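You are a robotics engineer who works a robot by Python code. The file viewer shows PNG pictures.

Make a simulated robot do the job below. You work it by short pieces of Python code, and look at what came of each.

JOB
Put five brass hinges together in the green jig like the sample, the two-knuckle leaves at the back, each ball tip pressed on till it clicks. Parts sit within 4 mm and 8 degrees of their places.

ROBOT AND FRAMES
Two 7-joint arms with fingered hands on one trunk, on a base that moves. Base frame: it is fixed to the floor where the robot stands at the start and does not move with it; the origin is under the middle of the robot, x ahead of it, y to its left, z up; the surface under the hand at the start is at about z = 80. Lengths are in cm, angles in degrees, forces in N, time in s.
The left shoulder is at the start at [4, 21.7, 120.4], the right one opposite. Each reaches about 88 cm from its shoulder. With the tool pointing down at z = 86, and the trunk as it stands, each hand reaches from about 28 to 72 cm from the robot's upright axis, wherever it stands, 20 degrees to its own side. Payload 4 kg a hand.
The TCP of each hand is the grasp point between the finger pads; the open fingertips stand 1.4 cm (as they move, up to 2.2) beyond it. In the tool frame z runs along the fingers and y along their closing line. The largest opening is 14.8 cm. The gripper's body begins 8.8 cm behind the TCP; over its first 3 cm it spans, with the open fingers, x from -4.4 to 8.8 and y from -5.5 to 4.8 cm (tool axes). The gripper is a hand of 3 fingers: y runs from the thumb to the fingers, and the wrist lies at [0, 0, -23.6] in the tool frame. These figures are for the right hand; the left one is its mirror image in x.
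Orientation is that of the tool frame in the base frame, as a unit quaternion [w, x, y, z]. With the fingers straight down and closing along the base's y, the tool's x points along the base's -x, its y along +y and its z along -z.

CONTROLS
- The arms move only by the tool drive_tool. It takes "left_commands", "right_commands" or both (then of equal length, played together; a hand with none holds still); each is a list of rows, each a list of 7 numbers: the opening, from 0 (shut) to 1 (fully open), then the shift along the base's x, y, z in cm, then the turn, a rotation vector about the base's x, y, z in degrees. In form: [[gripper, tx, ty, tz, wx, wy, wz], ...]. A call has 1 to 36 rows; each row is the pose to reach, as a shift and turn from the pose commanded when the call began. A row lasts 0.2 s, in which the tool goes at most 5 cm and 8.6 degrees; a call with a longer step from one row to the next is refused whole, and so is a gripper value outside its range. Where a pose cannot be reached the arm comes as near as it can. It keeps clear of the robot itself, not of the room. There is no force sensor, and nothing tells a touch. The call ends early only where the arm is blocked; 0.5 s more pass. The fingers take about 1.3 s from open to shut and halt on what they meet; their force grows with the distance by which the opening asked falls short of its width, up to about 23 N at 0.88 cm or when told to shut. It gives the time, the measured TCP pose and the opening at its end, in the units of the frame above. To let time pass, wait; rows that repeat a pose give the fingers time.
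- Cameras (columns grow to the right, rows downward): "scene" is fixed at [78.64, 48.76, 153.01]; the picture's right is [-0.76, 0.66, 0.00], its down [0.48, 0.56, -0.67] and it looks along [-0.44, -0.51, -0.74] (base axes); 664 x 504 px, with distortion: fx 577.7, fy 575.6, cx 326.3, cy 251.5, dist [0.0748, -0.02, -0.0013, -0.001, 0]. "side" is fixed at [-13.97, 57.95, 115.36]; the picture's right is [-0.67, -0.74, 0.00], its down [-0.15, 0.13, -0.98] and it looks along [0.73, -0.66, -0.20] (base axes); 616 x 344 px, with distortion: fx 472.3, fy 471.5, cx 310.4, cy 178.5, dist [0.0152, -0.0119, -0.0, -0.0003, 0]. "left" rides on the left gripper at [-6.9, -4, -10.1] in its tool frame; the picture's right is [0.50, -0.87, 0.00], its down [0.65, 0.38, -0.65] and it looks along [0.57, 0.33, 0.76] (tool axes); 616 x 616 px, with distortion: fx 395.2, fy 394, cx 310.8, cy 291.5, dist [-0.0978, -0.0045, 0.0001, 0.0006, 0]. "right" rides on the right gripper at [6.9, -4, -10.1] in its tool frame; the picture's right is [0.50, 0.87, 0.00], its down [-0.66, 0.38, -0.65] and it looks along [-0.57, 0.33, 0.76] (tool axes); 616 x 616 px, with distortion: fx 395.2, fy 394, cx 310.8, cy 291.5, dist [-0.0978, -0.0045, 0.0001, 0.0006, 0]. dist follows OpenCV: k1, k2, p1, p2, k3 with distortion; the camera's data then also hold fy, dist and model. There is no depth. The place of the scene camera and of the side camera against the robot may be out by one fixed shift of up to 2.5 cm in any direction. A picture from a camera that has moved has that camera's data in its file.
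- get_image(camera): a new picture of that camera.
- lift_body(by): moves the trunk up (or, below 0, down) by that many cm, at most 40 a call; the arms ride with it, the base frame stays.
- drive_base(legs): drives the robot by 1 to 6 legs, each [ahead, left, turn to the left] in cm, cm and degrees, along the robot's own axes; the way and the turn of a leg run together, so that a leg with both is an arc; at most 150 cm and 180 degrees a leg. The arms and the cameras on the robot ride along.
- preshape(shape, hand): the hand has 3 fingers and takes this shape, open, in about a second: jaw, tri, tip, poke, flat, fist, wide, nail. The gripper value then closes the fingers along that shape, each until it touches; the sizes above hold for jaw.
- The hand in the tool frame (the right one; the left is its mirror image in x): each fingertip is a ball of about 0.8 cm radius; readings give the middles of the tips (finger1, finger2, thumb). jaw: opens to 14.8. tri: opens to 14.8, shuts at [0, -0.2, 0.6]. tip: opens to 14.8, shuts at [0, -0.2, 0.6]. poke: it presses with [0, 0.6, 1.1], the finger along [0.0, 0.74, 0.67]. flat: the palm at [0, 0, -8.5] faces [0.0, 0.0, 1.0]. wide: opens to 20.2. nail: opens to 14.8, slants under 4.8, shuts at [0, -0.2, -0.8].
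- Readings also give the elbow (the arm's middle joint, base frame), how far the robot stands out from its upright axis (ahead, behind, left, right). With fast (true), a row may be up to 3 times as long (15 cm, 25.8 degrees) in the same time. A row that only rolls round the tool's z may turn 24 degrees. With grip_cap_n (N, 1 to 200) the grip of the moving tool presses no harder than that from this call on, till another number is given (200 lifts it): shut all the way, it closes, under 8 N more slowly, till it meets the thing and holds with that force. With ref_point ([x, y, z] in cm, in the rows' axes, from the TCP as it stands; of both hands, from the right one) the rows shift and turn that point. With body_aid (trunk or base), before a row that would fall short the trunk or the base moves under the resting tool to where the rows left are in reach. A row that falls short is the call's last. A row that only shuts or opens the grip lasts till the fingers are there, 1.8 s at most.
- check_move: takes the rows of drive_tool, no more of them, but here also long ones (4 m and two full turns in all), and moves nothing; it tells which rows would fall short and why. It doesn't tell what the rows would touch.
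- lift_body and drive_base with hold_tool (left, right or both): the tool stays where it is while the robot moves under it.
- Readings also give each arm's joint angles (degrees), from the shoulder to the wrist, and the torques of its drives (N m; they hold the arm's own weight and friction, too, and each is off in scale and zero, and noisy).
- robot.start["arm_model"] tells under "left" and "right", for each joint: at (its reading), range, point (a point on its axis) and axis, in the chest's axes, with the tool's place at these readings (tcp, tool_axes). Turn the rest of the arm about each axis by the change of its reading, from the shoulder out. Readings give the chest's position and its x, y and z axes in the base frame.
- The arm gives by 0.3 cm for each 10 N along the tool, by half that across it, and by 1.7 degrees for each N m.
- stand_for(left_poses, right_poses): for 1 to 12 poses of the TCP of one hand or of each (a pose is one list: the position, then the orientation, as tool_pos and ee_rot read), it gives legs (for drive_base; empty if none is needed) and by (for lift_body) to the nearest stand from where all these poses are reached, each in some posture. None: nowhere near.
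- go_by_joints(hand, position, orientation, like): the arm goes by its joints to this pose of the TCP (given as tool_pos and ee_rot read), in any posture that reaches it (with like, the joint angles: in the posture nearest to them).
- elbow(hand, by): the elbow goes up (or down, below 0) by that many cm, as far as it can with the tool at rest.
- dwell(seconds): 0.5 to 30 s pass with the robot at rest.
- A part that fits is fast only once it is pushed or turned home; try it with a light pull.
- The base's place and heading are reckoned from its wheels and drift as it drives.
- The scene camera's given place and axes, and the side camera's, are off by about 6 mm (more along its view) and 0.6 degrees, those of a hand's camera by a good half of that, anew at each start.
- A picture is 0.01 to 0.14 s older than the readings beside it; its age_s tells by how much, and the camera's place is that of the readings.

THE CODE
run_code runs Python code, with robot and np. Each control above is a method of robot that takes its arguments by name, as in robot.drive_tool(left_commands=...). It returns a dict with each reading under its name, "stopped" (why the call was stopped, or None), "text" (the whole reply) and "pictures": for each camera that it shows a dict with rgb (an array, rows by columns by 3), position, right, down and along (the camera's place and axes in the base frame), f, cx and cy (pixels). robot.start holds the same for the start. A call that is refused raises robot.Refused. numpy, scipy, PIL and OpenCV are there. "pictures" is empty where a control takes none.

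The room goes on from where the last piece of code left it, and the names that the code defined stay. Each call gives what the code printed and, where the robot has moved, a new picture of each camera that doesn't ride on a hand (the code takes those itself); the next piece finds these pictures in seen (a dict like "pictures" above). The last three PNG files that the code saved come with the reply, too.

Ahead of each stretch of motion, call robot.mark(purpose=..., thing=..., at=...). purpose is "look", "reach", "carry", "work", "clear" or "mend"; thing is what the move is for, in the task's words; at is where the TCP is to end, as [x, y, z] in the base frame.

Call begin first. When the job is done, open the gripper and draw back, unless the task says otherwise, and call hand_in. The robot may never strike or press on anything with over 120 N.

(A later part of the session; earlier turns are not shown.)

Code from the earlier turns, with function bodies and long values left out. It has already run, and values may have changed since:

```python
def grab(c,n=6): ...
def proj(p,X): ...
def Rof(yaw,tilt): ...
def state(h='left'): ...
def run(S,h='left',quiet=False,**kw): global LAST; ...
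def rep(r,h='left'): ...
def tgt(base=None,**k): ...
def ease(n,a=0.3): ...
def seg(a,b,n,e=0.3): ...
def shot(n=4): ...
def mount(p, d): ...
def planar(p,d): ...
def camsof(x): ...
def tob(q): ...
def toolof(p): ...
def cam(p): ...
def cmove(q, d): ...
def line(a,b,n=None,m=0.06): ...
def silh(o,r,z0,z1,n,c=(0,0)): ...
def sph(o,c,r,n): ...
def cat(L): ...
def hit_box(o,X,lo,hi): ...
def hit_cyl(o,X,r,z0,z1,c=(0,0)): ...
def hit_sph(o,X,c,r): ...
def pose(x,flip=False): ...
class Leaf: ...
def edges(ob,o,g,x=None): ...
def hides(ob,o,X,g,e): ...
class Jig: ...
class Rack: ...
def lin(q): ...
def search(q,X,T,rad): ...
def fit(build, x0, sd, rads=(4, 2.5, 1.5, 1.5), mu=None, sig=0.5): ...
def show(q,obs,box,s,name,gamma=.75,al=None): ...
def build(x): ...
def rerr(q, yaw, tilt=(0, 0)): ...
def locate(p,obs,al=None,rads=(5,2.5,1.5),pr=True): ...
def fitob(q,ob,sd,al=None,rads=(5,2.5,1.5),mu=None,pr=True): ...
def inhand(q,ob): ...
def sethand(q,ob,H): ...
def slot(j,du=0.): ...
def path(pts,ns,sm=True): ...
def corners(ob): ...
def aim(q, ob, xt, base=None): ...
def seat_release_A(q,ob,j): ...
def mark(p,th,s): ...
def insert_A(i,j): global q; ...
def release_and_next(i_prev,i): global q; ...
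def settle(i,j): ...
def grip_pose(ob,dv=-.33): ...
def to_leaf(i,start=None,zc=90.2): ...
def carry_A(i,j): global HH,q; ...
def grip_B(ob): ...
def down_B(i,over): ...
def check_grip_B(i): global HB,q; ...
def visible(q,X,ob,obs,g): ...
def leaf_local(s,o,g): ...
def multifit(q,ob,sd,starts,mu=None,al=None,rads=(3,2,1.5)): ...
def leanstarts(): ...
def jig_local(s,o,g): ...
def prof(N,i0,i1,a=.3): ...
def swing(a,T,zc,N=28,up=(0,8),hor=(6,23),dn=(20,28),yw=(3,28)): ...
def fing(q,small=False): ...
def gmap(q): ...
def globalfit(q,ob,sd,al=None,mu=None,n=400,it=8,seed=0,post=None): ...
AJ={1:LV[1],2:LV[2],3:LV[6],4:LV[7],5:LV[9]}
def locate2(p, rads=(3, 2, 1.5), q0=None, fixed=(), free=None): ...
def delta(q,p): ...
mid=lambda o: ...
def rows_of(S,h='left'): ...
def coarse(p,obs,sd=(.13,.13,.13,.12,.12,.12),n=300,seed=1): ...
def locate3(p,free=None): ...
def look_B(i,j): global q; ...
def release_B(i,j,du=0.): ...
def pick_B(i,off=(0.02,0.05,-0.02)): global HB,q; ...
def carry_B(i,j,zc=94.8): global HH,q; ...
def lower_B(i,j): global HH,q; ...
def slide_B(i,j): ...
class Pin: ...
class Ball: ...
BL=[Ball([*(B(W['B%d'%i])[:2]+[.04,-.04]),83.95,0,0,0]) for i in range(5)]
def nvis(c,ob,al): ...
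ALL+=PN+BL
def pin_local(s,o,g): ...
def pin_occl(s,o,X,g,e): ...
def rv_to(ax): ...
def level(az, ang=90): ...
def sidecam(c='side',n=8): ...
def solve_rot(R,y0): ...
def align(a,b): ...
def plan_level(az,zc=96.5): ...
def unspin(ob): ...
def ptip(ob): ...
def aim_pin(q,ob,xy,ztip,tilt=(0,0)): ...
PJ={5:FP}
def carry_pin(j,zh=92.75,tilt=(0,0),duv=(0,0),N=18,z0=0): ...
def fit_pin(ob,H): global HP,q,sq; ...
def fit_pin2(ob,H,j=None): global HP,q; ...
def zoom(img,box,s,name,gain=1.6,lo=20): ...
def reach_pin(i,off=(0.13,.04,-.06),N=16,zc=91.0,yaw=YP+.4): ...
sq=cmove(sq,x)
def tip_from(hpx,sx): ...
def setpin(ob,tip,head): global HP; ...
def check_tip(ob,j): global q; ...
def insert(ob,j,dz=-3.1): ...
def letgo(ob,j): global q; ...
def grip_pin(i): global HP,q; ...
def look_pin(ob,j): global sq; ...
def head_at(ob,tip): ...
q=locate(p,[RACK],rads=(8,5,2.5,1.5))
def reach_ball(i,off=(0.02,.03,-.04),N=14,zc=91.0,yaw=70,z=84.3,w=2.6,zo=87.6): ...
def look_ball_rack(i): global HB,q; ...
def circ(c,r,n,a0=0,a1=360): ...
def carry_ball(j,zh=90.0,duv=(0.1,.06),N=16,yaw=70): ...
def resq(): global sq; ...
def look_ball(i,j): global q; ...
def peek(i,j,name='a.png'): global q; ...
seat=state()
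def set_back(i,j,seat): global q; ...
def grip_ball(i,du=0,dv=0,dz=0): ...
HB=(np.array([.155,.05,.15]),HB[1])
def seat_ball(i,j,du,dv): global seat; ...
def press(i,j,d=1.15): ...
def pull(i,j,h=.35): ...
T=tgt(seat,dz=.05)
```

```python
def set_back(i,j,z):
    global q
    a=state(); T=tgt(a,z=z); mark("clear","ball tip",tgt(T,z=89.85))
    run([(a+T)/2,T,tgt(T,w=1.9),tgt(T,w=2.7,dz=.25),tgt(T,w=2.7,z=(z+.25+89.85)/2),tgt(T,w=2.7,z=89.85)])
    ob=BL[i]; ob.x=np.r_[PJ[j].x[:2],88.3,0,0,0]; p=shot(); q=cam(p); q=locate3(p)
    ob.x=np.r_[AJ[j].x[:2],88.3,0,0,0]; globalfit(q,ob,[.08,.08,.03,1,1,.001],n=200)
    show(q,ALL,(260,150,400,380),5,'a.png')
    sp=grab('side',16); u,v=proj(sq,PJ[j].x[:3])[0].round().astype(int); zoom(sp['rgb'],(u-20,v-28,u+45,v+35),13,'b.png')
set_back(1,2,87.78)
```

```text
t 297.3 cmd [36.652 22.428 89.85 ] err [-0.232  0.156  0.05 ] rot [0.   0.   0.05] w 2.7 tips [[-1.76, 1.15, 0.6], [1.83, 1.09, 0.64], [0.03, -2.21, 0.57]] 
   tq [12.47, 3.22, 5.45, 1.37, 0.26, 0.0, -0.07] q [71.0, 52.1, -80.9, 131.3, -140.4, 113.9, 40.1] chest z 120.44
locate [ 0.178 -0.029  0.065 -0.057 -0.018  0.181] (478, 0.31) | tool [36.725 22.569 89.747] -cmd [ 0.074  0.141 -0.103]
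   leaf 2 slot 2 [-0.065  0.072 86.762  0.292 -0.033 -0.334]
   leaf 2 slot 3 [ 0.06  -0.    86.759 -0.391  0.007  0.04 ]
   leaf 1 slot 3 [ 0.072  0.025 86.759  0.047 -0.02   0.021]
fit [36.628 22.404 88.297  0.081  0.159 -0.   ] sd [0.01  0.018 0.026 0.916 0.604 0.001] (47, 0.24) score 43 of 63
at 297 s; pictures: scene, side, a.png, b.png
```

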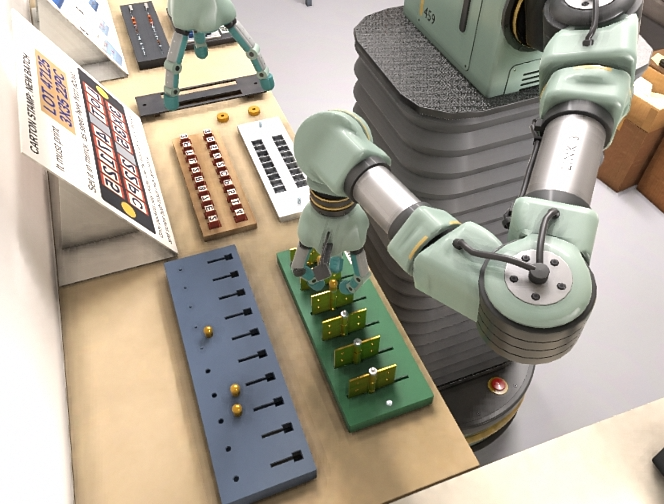

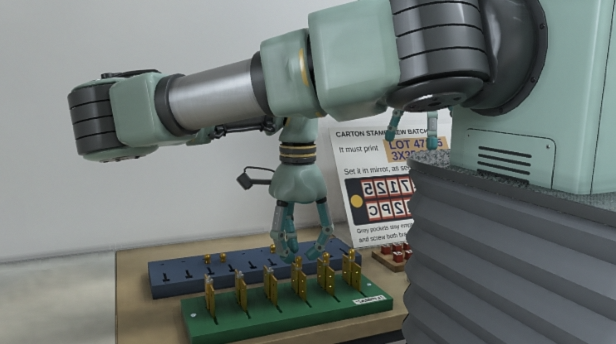

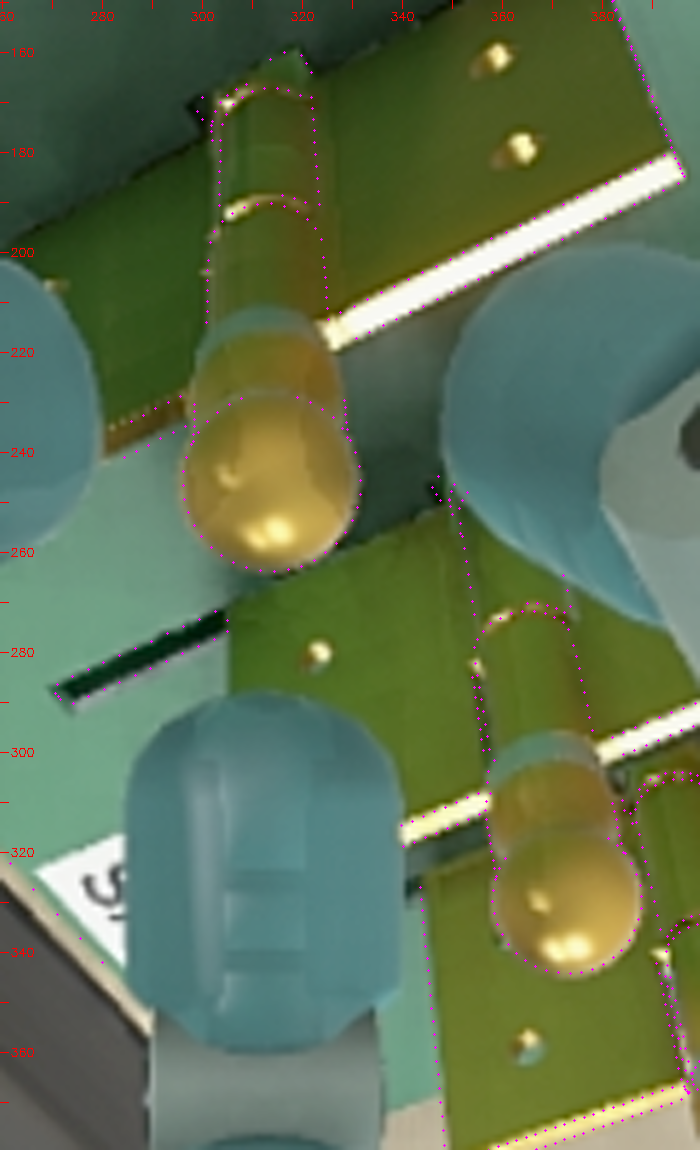

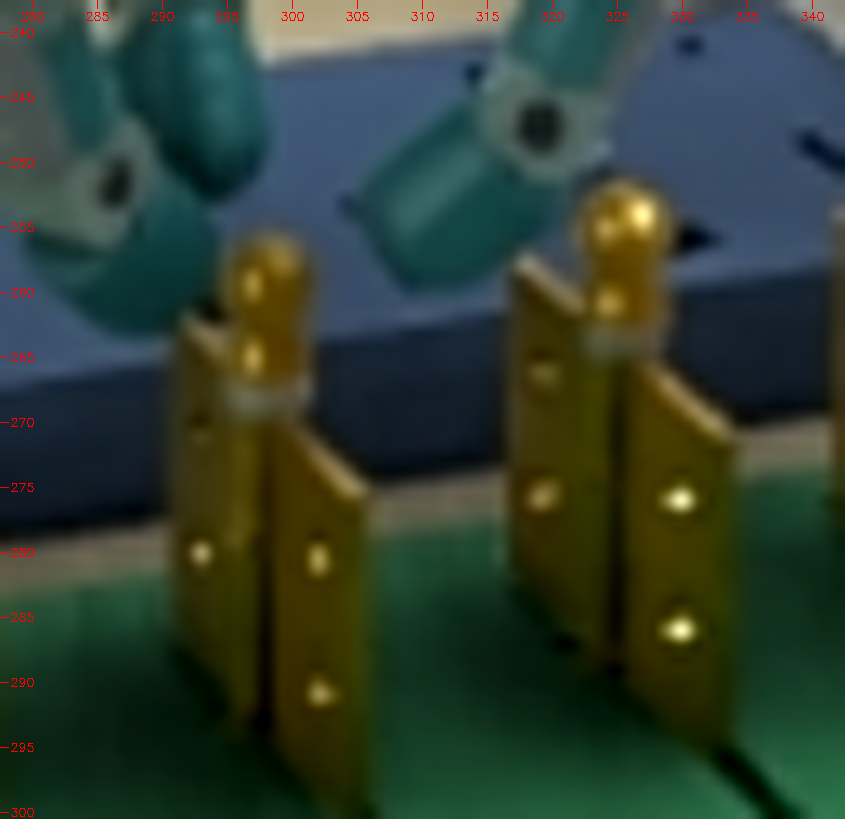

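```python
reach_ball(2,yaw=70,off=(-.02,-.09,-.04),z=84.34)
look_ball_rack(2)
```

```text
every row is in reach
t 301.4 cmd [55.736 21.088 84.38 ] err [-0.048  0.1    0.03 ] rot [-0.029  0.159 -0.11 ] w 2.69 tips [[-1.76, 1.15, 0.6], [1.83, 1.09, 0.64], [0.03, -2.21, 0.57]] 
   tq [17.05, 1.84, 5.89, 0.97, 0.13, -0.19, 0.0] q [73.0, 33.5, -83.4, 82.1, -135.9, 102.7, 16.2] chest z 120.44
elbow [ 34.549  39.617 111.19 ]
locate [ 0.106 -0.054 -0.042 -0.129 -0.049 -0.051] sd [0.006 0.007 0.013] (117, 0.41) | tool [55.832 21.162 84.344] -cmd [ 0.096  0.074 -0.036]
fit [55.695 21.026 83.971  0.     0.     0.   ] sd [0.005 0.007 0.005 0.01  0.01  0.001] (48, 0.34) score 41 of 49
in hand [0.135 0.137 0.374] was [55.716 20.998 83.97 ]
at 301 s; pictures: scene, side, a.png
```

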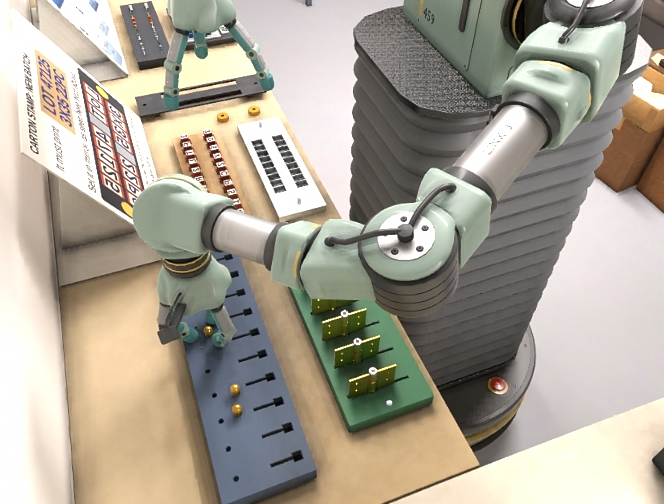

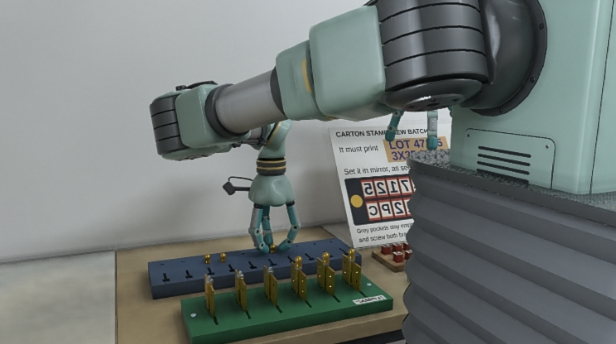

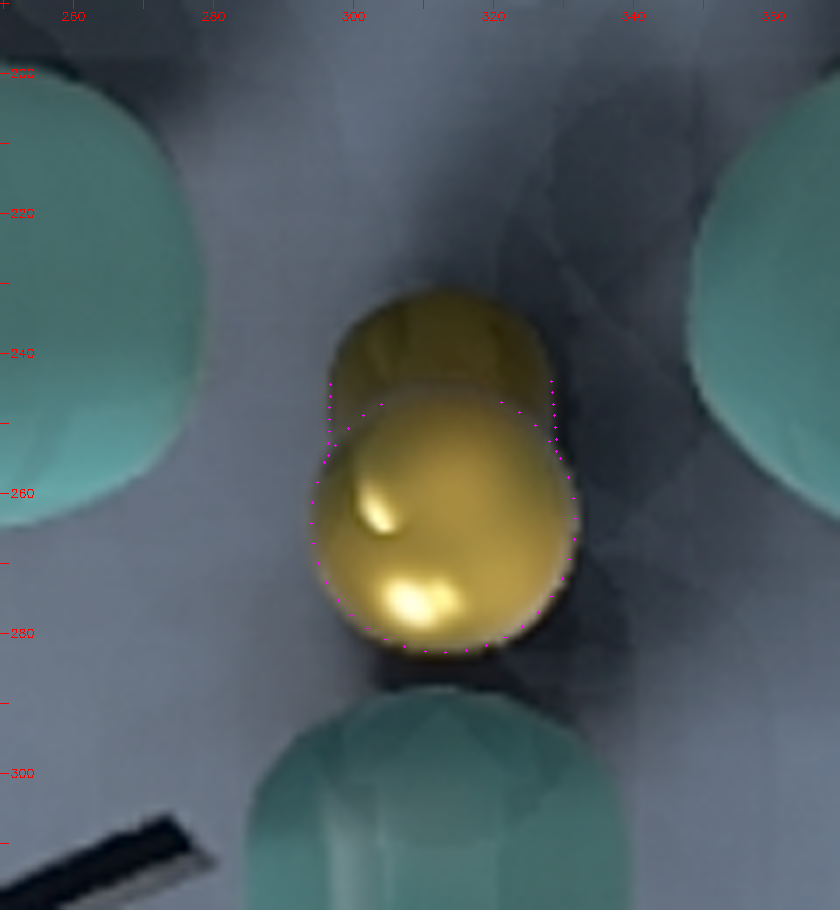

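```python
grip_ball(2)
```

```text
t 302.9 cmd [55.736 21.088 84.38 ] err [-0.055  0.119 -0.   ] rot [0.13  0.189 0.05 ] w 0.97 tips [[-0.96, 0.52, 0.48], [1.17, 0.65, 0.53], [-0.03, -1.1, 0.48]] 
   tq [17.29, 1.24, 6.12, 1.44, 0.18, -0.08, -0.01] q [73.0, 33.5, -83.4, 82.1, -135.9, 102.7, 16.2] chest z 120.44
locate [ 0.109 -0.03  -0.081 -0.137 -0.101 -0.027] sd [0.006 0.007 0.013] (108, 0.35) | tool [55.829 21.204 84.275] -cmd [ 0.093  0.116 -0.105]
fit [55.702 21.112 83.97   0.     0.     0.   ] sd [0.012 0.01  0.005 0.01  0.01  0.001] (14, 0.46) score 15 of 35
in hand [0.091 0.127 0.305] was [55.695 21.026 83.97 ]
base near edge y 230.96911461160204
at 303 s; pictures: scene, side, a.png
```

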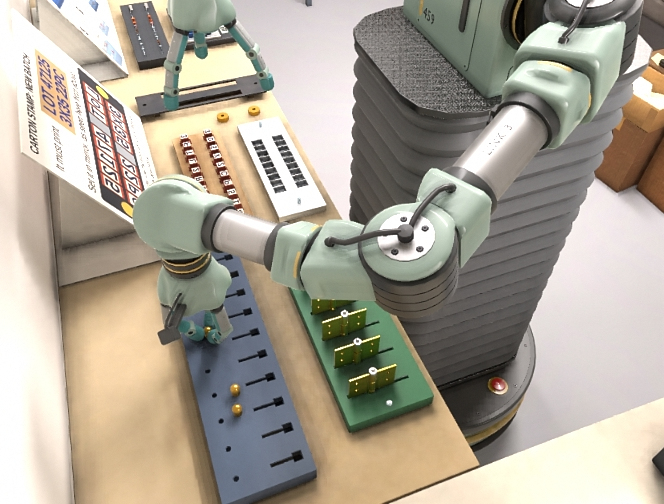

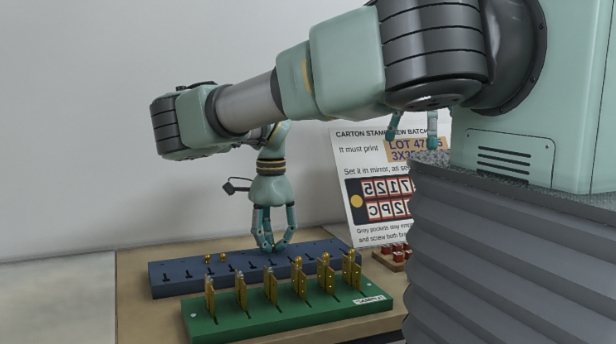

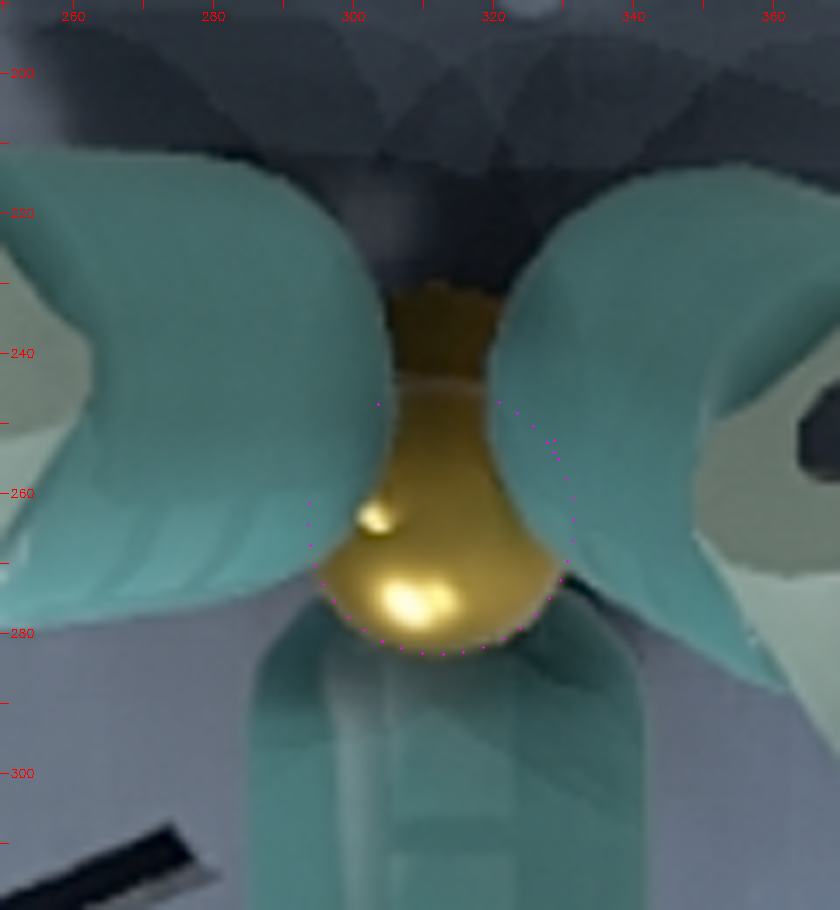

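```python
HB=(np.array([.05,.105,.25]),HB[1]); print(PJ[3].x)
carry_ball(3,zh=89.7,duv=(0.04,-.02))
look_ball(2,3)
```

```text
[36.749 27.405 87.13   0.     0.     0.   ]
t 306.4 cmd [36.789 27.385 89.7  ] err [-0.103  0.087  0.13 ] rot [0.   0.   0.05] w 0.88 tips [[-0.96, 0.52, 0.48], [1.17, 0.65, 0.53], [-0.01, -1.09, 0.66]] 
   tq [10.58, 3.7, 5.17, 1.63, 0.11, -0.16, 0.02] q [70.7, 60.2, -80.4, 130.0, -137.8, 110.2, 33.1] chest z 120.32
locate [ 0.101 -0.059  0.09  -0.055 -0.012  0.028] (511, 0.29) | tool [36.875 27.514 89.752] -cmd [0.086 0.129 0.052]
   leaf 2 slot 3 [ 0.051  0.022 86.76   0.035 -0.043  0.165]
   leaf 2 slot 4 [ 0.053 -0.018 86.759  0.244 -0.017  0.151]
   leaf 1 slot 1 [ 0.033  0.037 86.759  0.162  0.008 -0.057]
   leaf 1 slot 4 [ 0.132  0.069 86.758  0.043 -0.022  0.687]
ball expected [36.77  27.463 89.502  0.044 -0.031  0.   ]
fit [36.773 27.34  87.13   0.028  0.008  0.   ] sd [0.028 0.016 0.005 0.699 0.699 0.001] (6, 0.15) score 8 of 15
knuckle [36.751 27.408 86.76 ]
side px base [[269.255 263.156]] stub top [[270.019 266.506]]
cols from 262
257 [-23 -27 -29 -28 -27 -22  -9   9  19  13  -3 -16 -21 -23 -24]
258 [-25 -28 -28 -28 -27 -24 -14   2  13   9  -5 -17 -22 -23 -25]
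259 [-25 -28 -28 -28 -27 -24 -13   2  12   9  -4 -16 -22 -24 -25]
260 [-26 -27 -27 -27 -26 -21 -10   7  17  12  -3 -15 -22 -25 -26]
261 [-25 -26 -26 -25 -24 -18  -3  14  22  17   1 -13 -22 -24 -25]
262 [-24 -24 -25 -24 -21 -11   4  20  27  22   6 -10 -19 -23 -24]
263 [-24 -22 -22 -21 -17  -7   6  18  22  19   6  -8 -18 -22 -24]
264 [-22 -16 -14 -14 -15 -10  -2   5   9   6  -2 -12 -18 -21 -24]
265 [-19  -8   0  -1  -9 -15 -14 -11  -8 -10 -15 -19 -23 -25 -26]
266 [-19  -2  14  16   4 -11 -18 -17 -16 -17 -22 -25 -27 -27 -28]
at 306 s; pictures: scene, side, a.png, b.png
```

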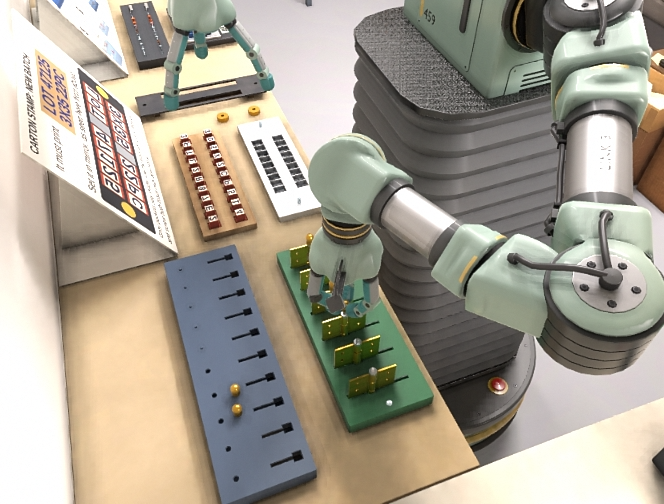

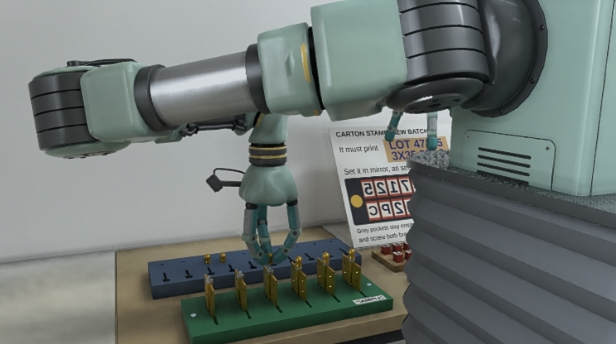

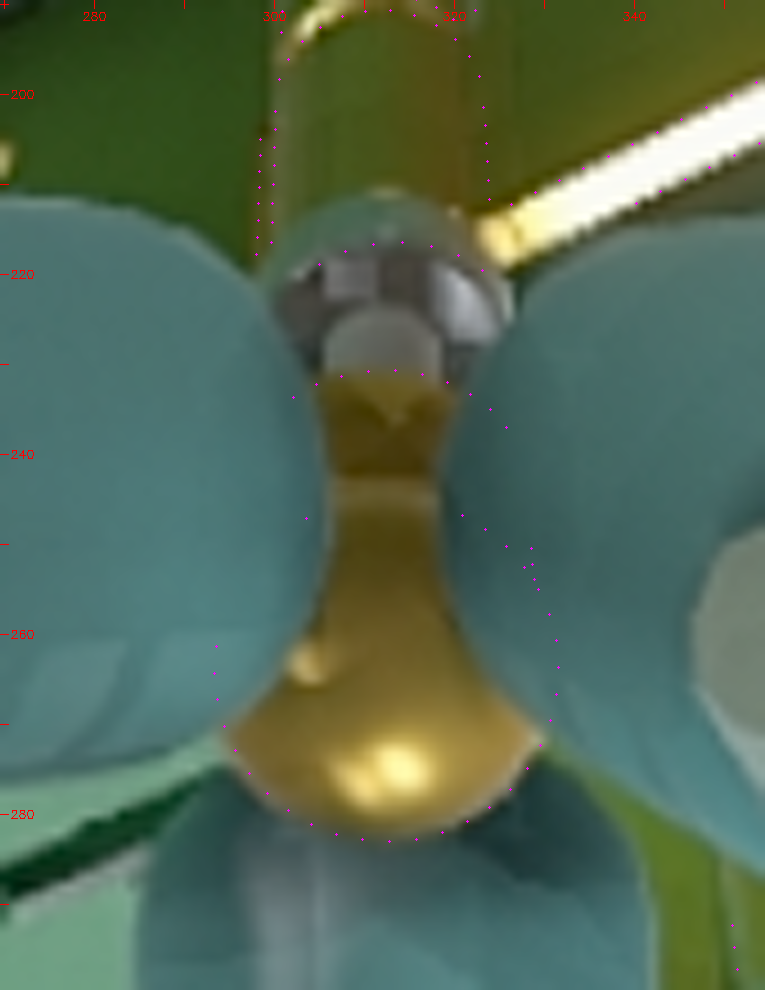

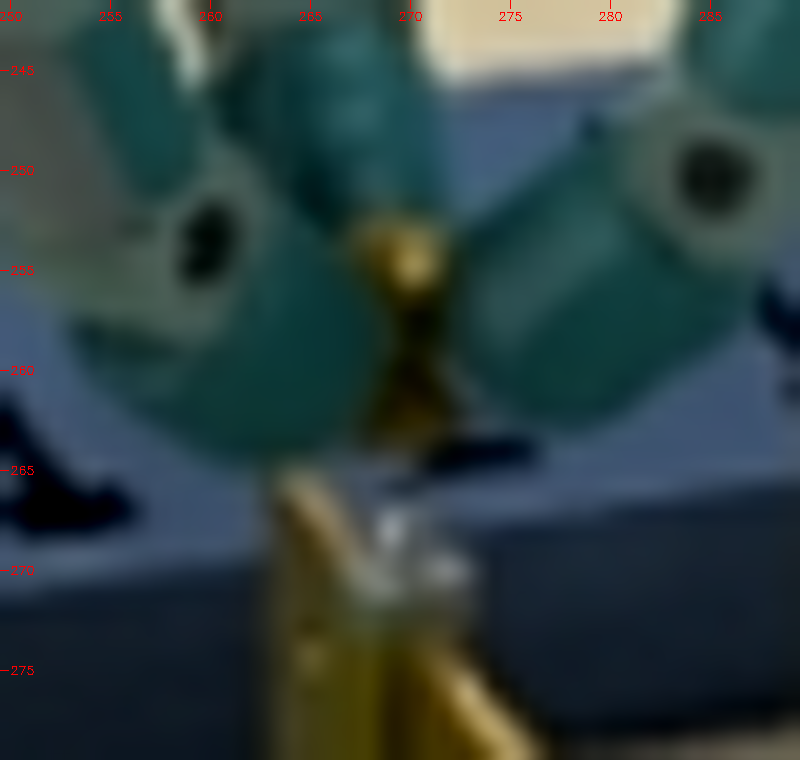

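```python
seat_ball(2,3,-.075,-.10)
```

```text
t 307.7 cmd [36.714 27.285 88.438] err [-0.118  0.057  0.312] rot [ 0.    0.   -0.11] w 0.89 tips [[-0.96, 0.52, 0.48], [1.17, 0.65, 0.53], [-0.01, -1.09, 0.66]] 
   tq [9.66, 3.9, 4.45, 0.76, 0.14, -0.13, 0.01] q [69.1, 59.9, -80.9, 129.6, -138.9, 108.9, 33.6] chest z 120.33
locate [ 0.096  0.103 -0.06  -0.061 -0.03   0.071] (500, 0.32) | tool [36.781 27.413 88.618] -cmd [0.067 0.127 0.18 ]
   leaf 2 slot 3 [ 0.042  0.034 86.758 -0.509 -0.065 -0.493]
   leaf 2 slot 4 [ 0.055 -0.03  86.758 -0.086  0.001  0.323]
   leaf 1 slot 1 [ 0.022  0.012 86.76   0.336  0.007 -0.346]
   leaf 1 slot 4 [ 0.119  0.068 86.758 -0.032 -0.01   0.726]
ball if no slip [36.676 27.362 88.368]
at 308 s; pictures: scene, side, a.png, b.png
```

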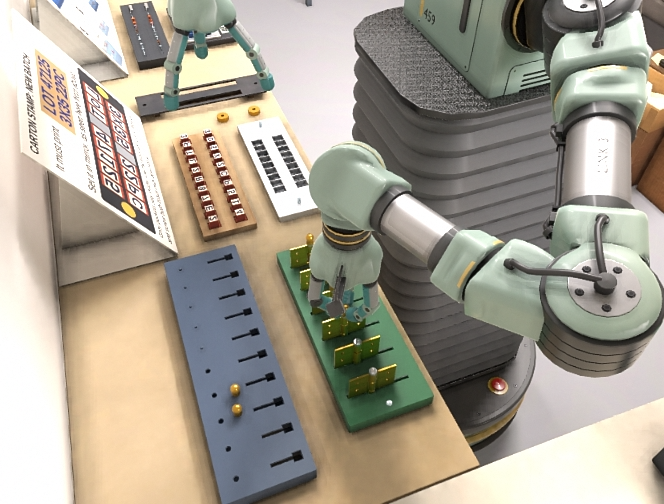

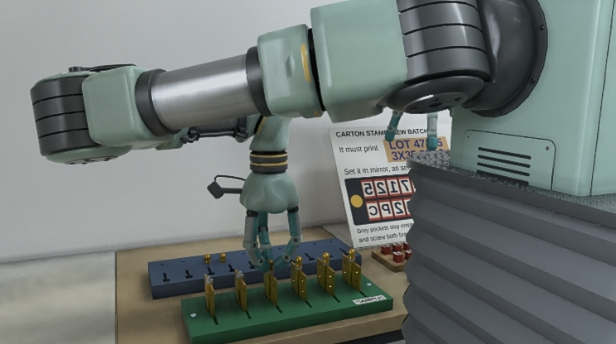

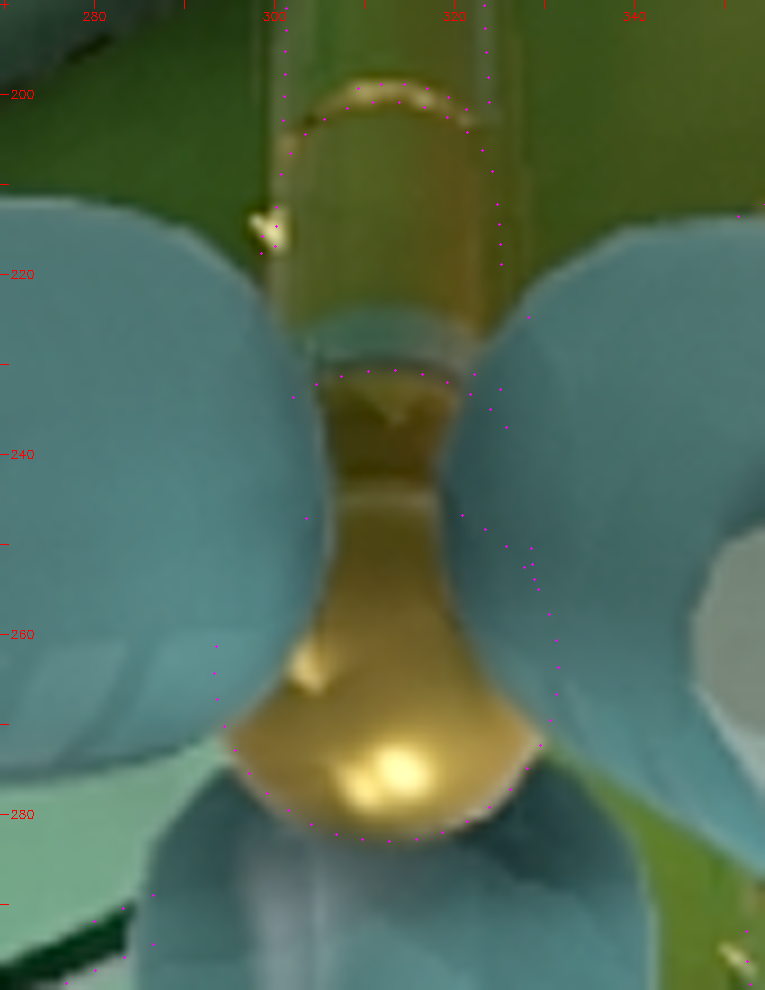

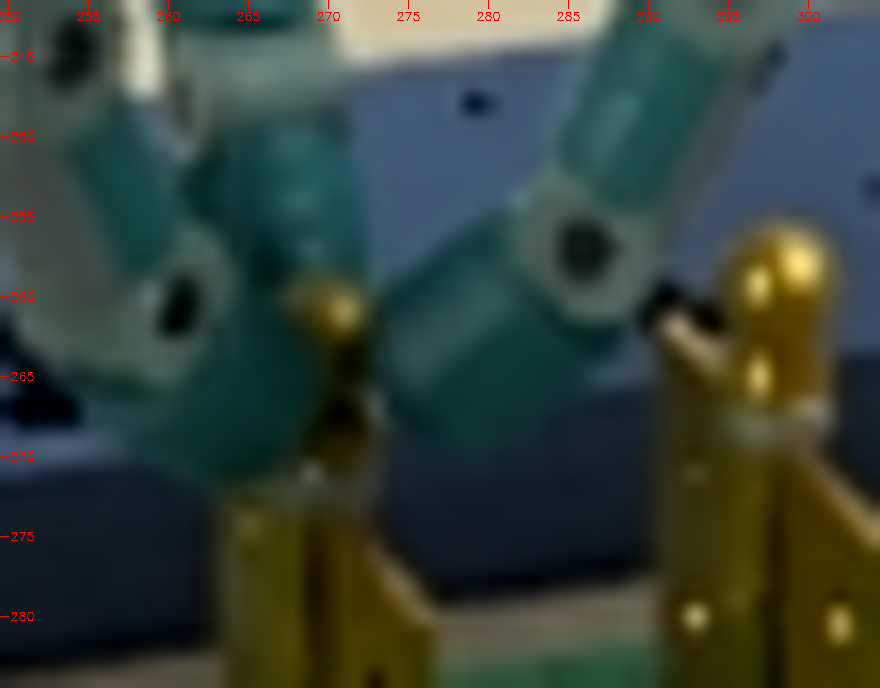

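```python
press(2,3,d=.85)
```

```text
t 308.8 cmd [36.714 27.285 87.588] err [-0.071 -0.042  0.872] rot [-0.13  -0.188 -0.11 ] w 1.0 tips [[-0.96, 0.52, 0.48], [1.01, 0.61, 0.52], [0.05, -1.01, 0.46]] 
   tq [4.93, 2.36, 1.13, -0.11, 0.09, -0.28, -0.02] q [68.7, 59.8, -80.9, 129.2, -139.3, 108.3, 33.7] chest z 120.33
locate [ 0.107 -0.008  0.094 -0.076  0.047  0.049] (430, 0.33) | tool [36.849 27.347 88.346] -cmd [0.135 0.061 0.758]
   leaf 2 slot 3 [ 0.038  0.    86.758 -0.582 -0.089 -0.707]
   leaf 2 slot 4 [ 0.056 -0.023 86.758 -0.303 -0.01   0.198]
   leaf 1 slot 4 [ 0.123  0.068 86.758  0.018 -0.022  0.639]
ball if no slip [36.746 27.296 88.096]
at 309 s; pictures: scene, side, a.png, b.png
```

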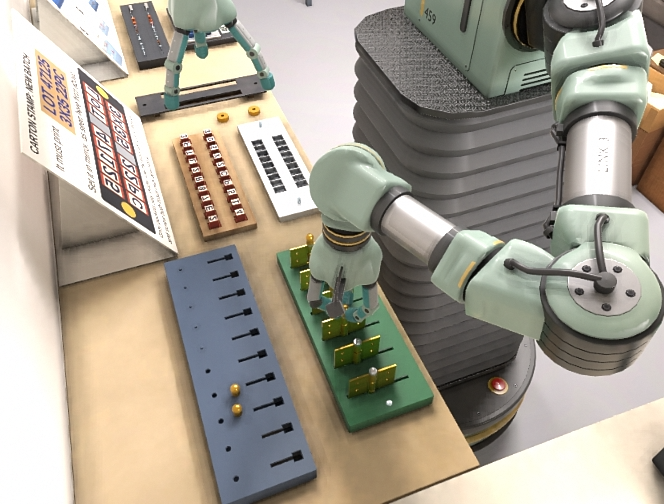

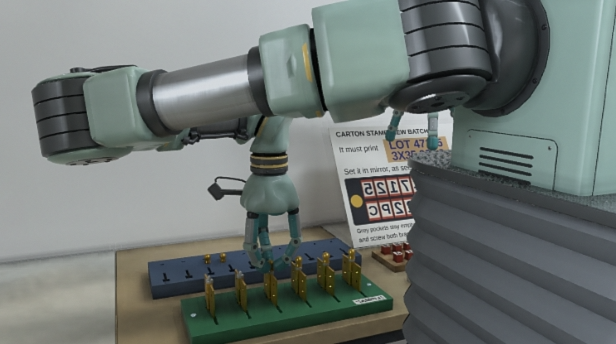

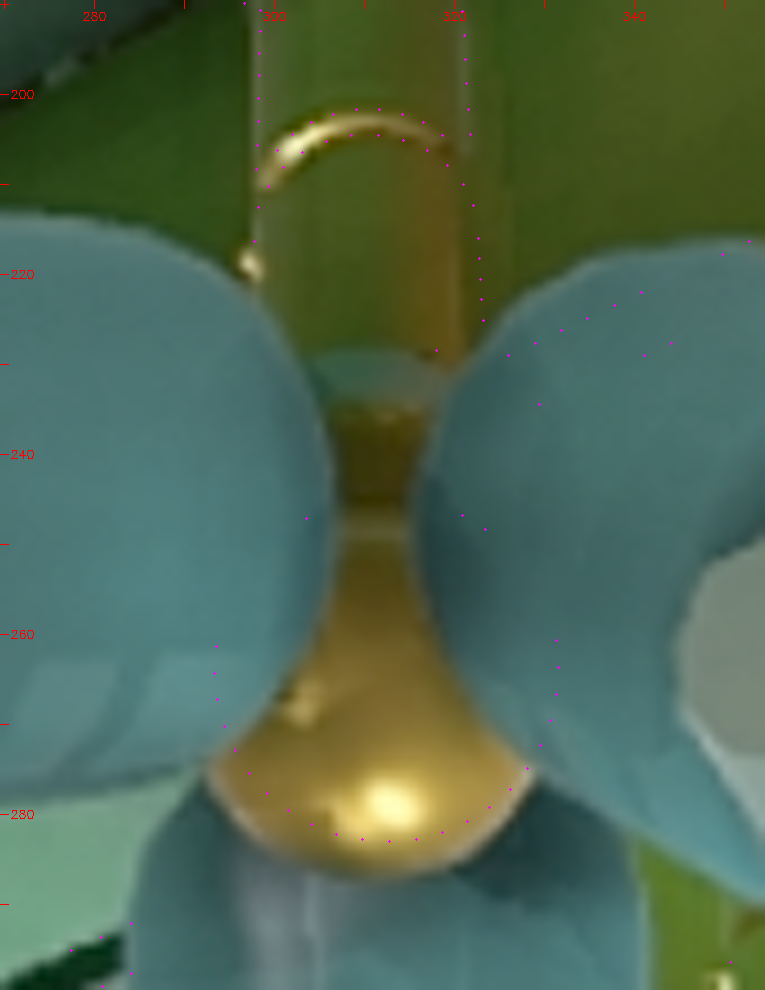

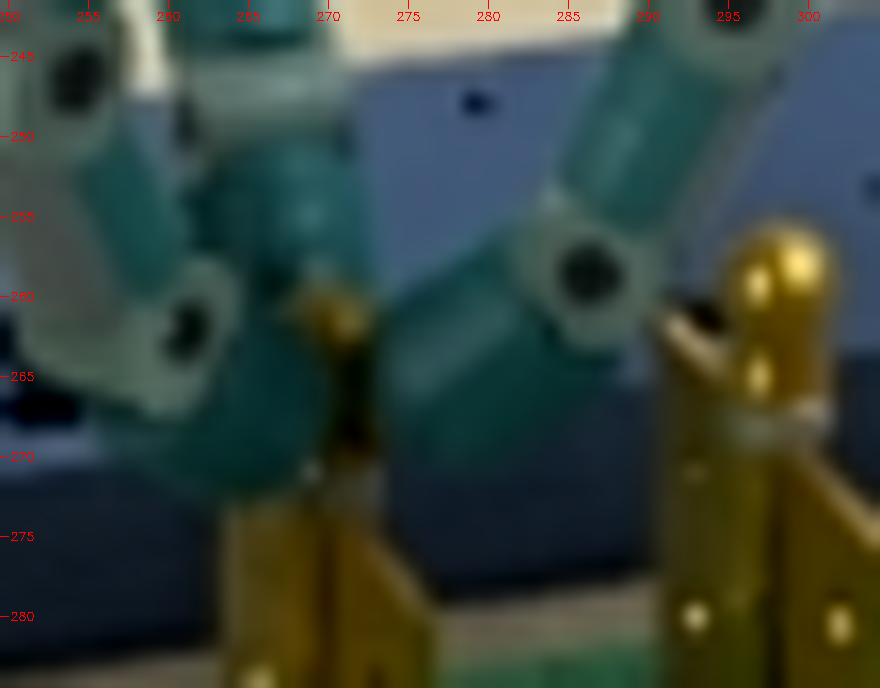

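```python
pull(2,3,h=.5)
```

```text
t 310.1 cmd [36.714 27.285 88.938] err [-0.165  0.211  0.062] rot [ 0.    0.   -0.11] w 0.92 tips [[-0.96, 0.52, 0.48], [1.08, 0.51, 0.48], [-0.05, -1.12, 0.47]] 
   tq [11.61, 3.81, 5.6, 1.37, 0.29, 0.05, -0.06] q [69.4, 60.0, -80.7, 129.7, -138.7, 109.2, 33.5] chest z 120.32
locate [ 0.037 -0.045 -0.002 -0.053 -0.027 -0.081] (442, 0.33) | tool [36.797 27.439 88.792] -cmd [ 0.083  0.154 -0.146]
   leaf 2 slot 3 [ 0.016  0.083 86.761  0.589 -0.008 -0.944]
   leaf 2 slot 4 [ 0.051 -0.025 86.759  0.331 -0.007  0.202]
   leaf 1 slot 4 [ 0.131  0.064 86.758  0.078 -0.026  0.653]
ball if no slip [36.692 27.389 88.543]
at 310 s; pictures: scene, side, a.png, b.png
```

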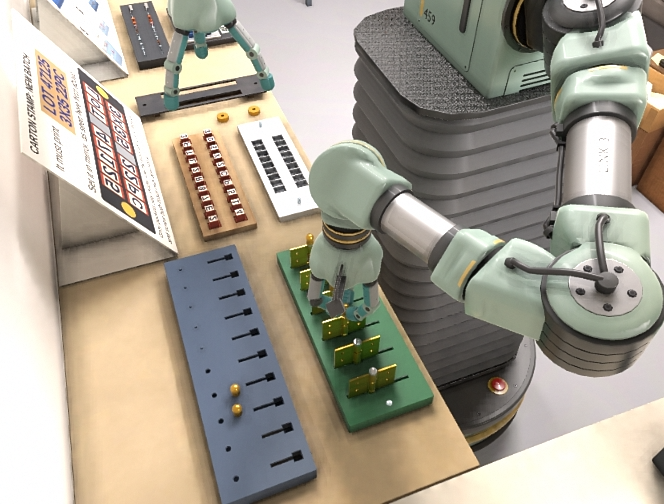

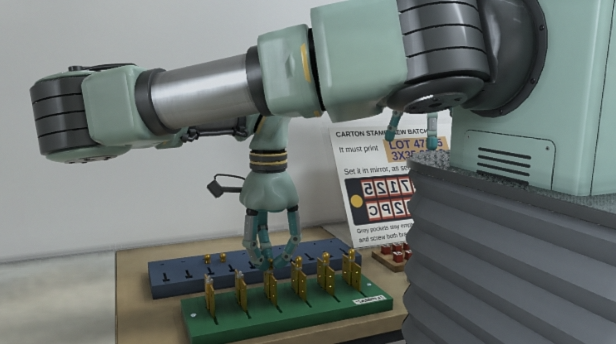

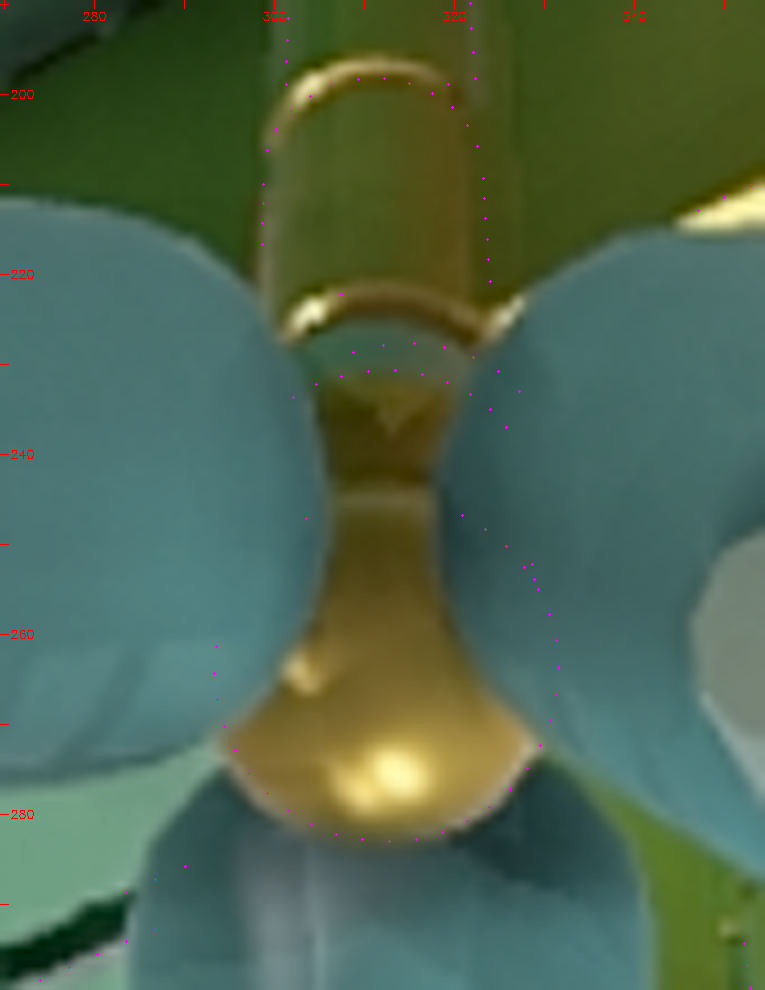

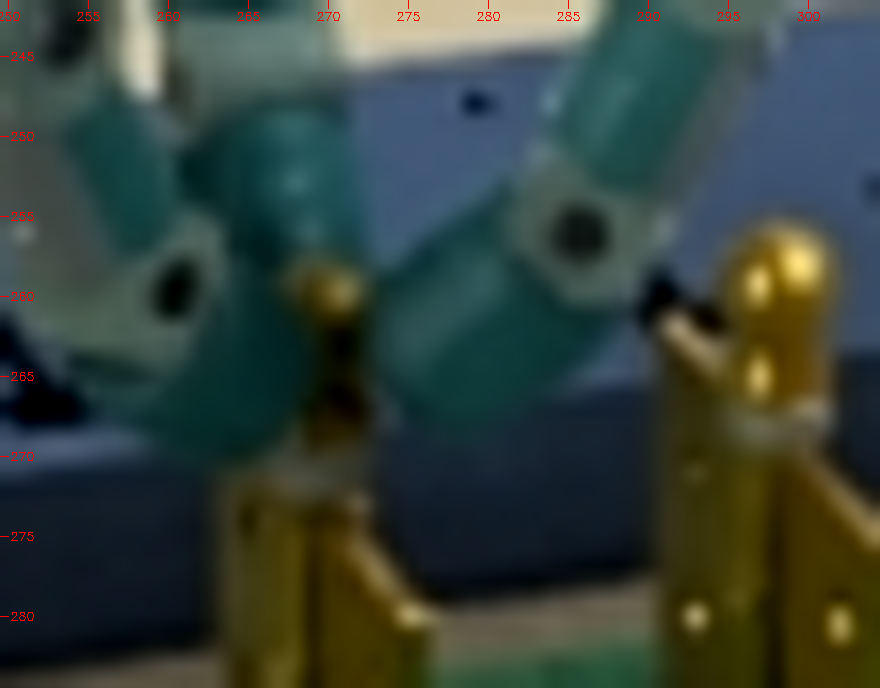

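```python
set_back(2,3,88.33)
```

```text
t 312.4 cmd [36.714 27.285 89.85 ] err [-0.11   0.092  0.   ] rot [0.   0.   0.05] w 2.74 tips [[-1.8, 0.99, 0.59], [1.96, 1.07, 0.58], [0.01, -2.08, 0.6]] 
   tq [11.52, 3.23, 5.62, 1.26, 0.26, 0.0, -0.07] q [70.6, 60.1, -80.3, 130.3, -137.9, 110.5, 33.3] chest z 120.32
locate [ 0.111 -0.069 -0.109 -0.12  -0.081  0.088] (654, 0.3) | tool [36.745 27.39  89.728] -cmd [ 0.031  0.104 -0.122]
   leaf 2 slot 1 [ 0.051  0.019 86.76   0.201 -0.014 -0.015]
   leaf 2 slot 3 [-0.009  0.08  86.763  1.054 -0.018 -0.663]
   leaf 2 slot 4 [ 0.057 -0.025 86.759  0.352  0.008  0.378]
   leaf 1 slot 1 [ 0.043  0.021 86.758 -0.185 -0.011  0.301]
   leaf 1 slot 4 [ 0.118  0.073 86.758 -0.085 -0.012  0.642]
fit [36.653 27.459 88.344  0.209 -0.561 -0.   ] sd [0.01  0.018 0.027 0.594 0.501 0.001] (65, 0.5) score 46 of 63
at 312 s; pictures: scene, side, a.png, b.png
```

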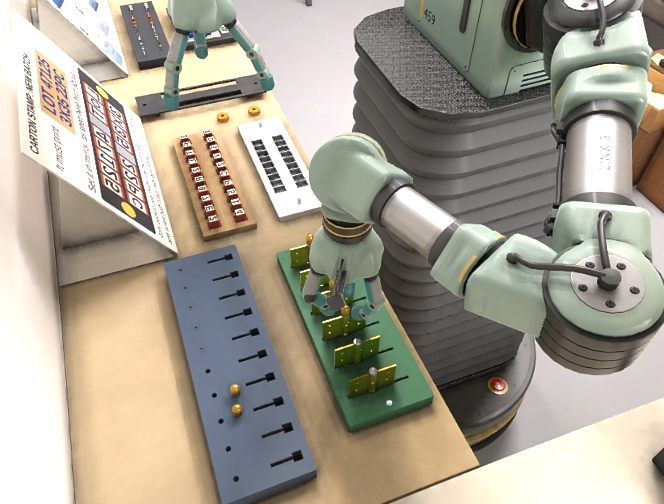

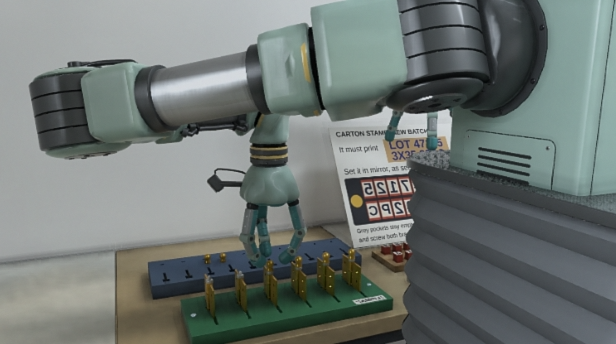

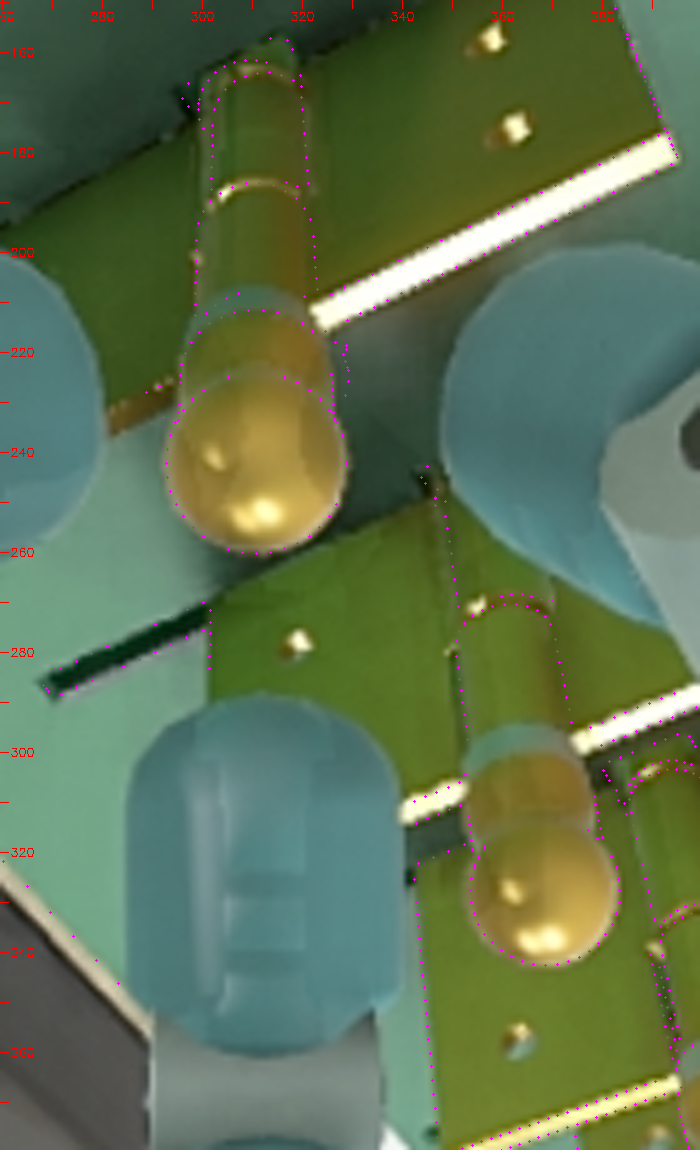

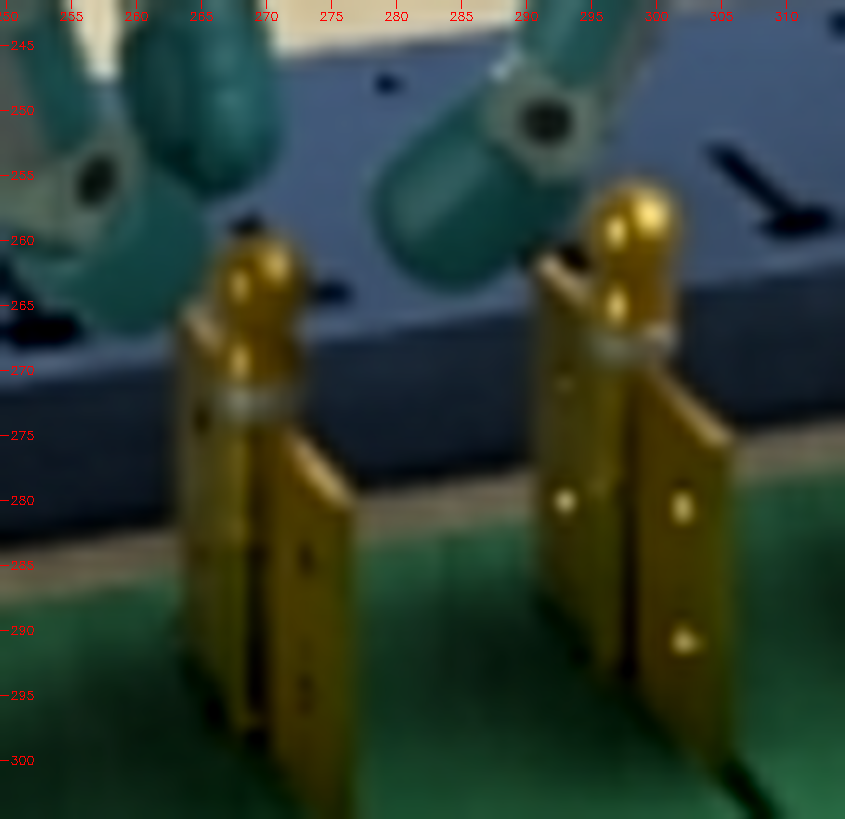

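```python
reach_ball(3,yaw=80,off=(-.01,-.10,-.04),z=84.34,w=2.5)
look_ball_rack(3)
```

```text
every row is in reach
t 316.4 cmd [54.326 31.779 84.38 ] err [0.013 0.033 0.04 ] rot [-0.199  0.113 -0.139] w 2.48 tips [[-1.76, 1.13, 0.65], [1.83, 1.0, 0.7], [0.01, -2.08, 0.6]] 
   tq [15.7, 2.37, 6.13, 0.94, 0.12, -0.18, -0.02] q [70.9, 45.5, -80.4, 83.1, -134.0, 101.3, 15.2] chest z 120.32
elbow [ 29.744  45.845 111.64 ]
locate [ 0.083 -0.045  0.075 -0.129  0.078  0.024] sd [0.005 0.004 0.008] (180, 0.51) | tool [54.462 31.882 84.345] -cmd [ 0.136  0.103 -0.035]
fit [54.334 31.684 83.971 -0.     0.    -0.   ] sd [0.005 0.008 0.005 0.01  0.01  0.001] (44, 0.37) score 40 of 49
in hand [0.171 0.159 0.376] was [54.316 31.679 83.97 ]
at 316 s; pictures: scene, side, a.png
```

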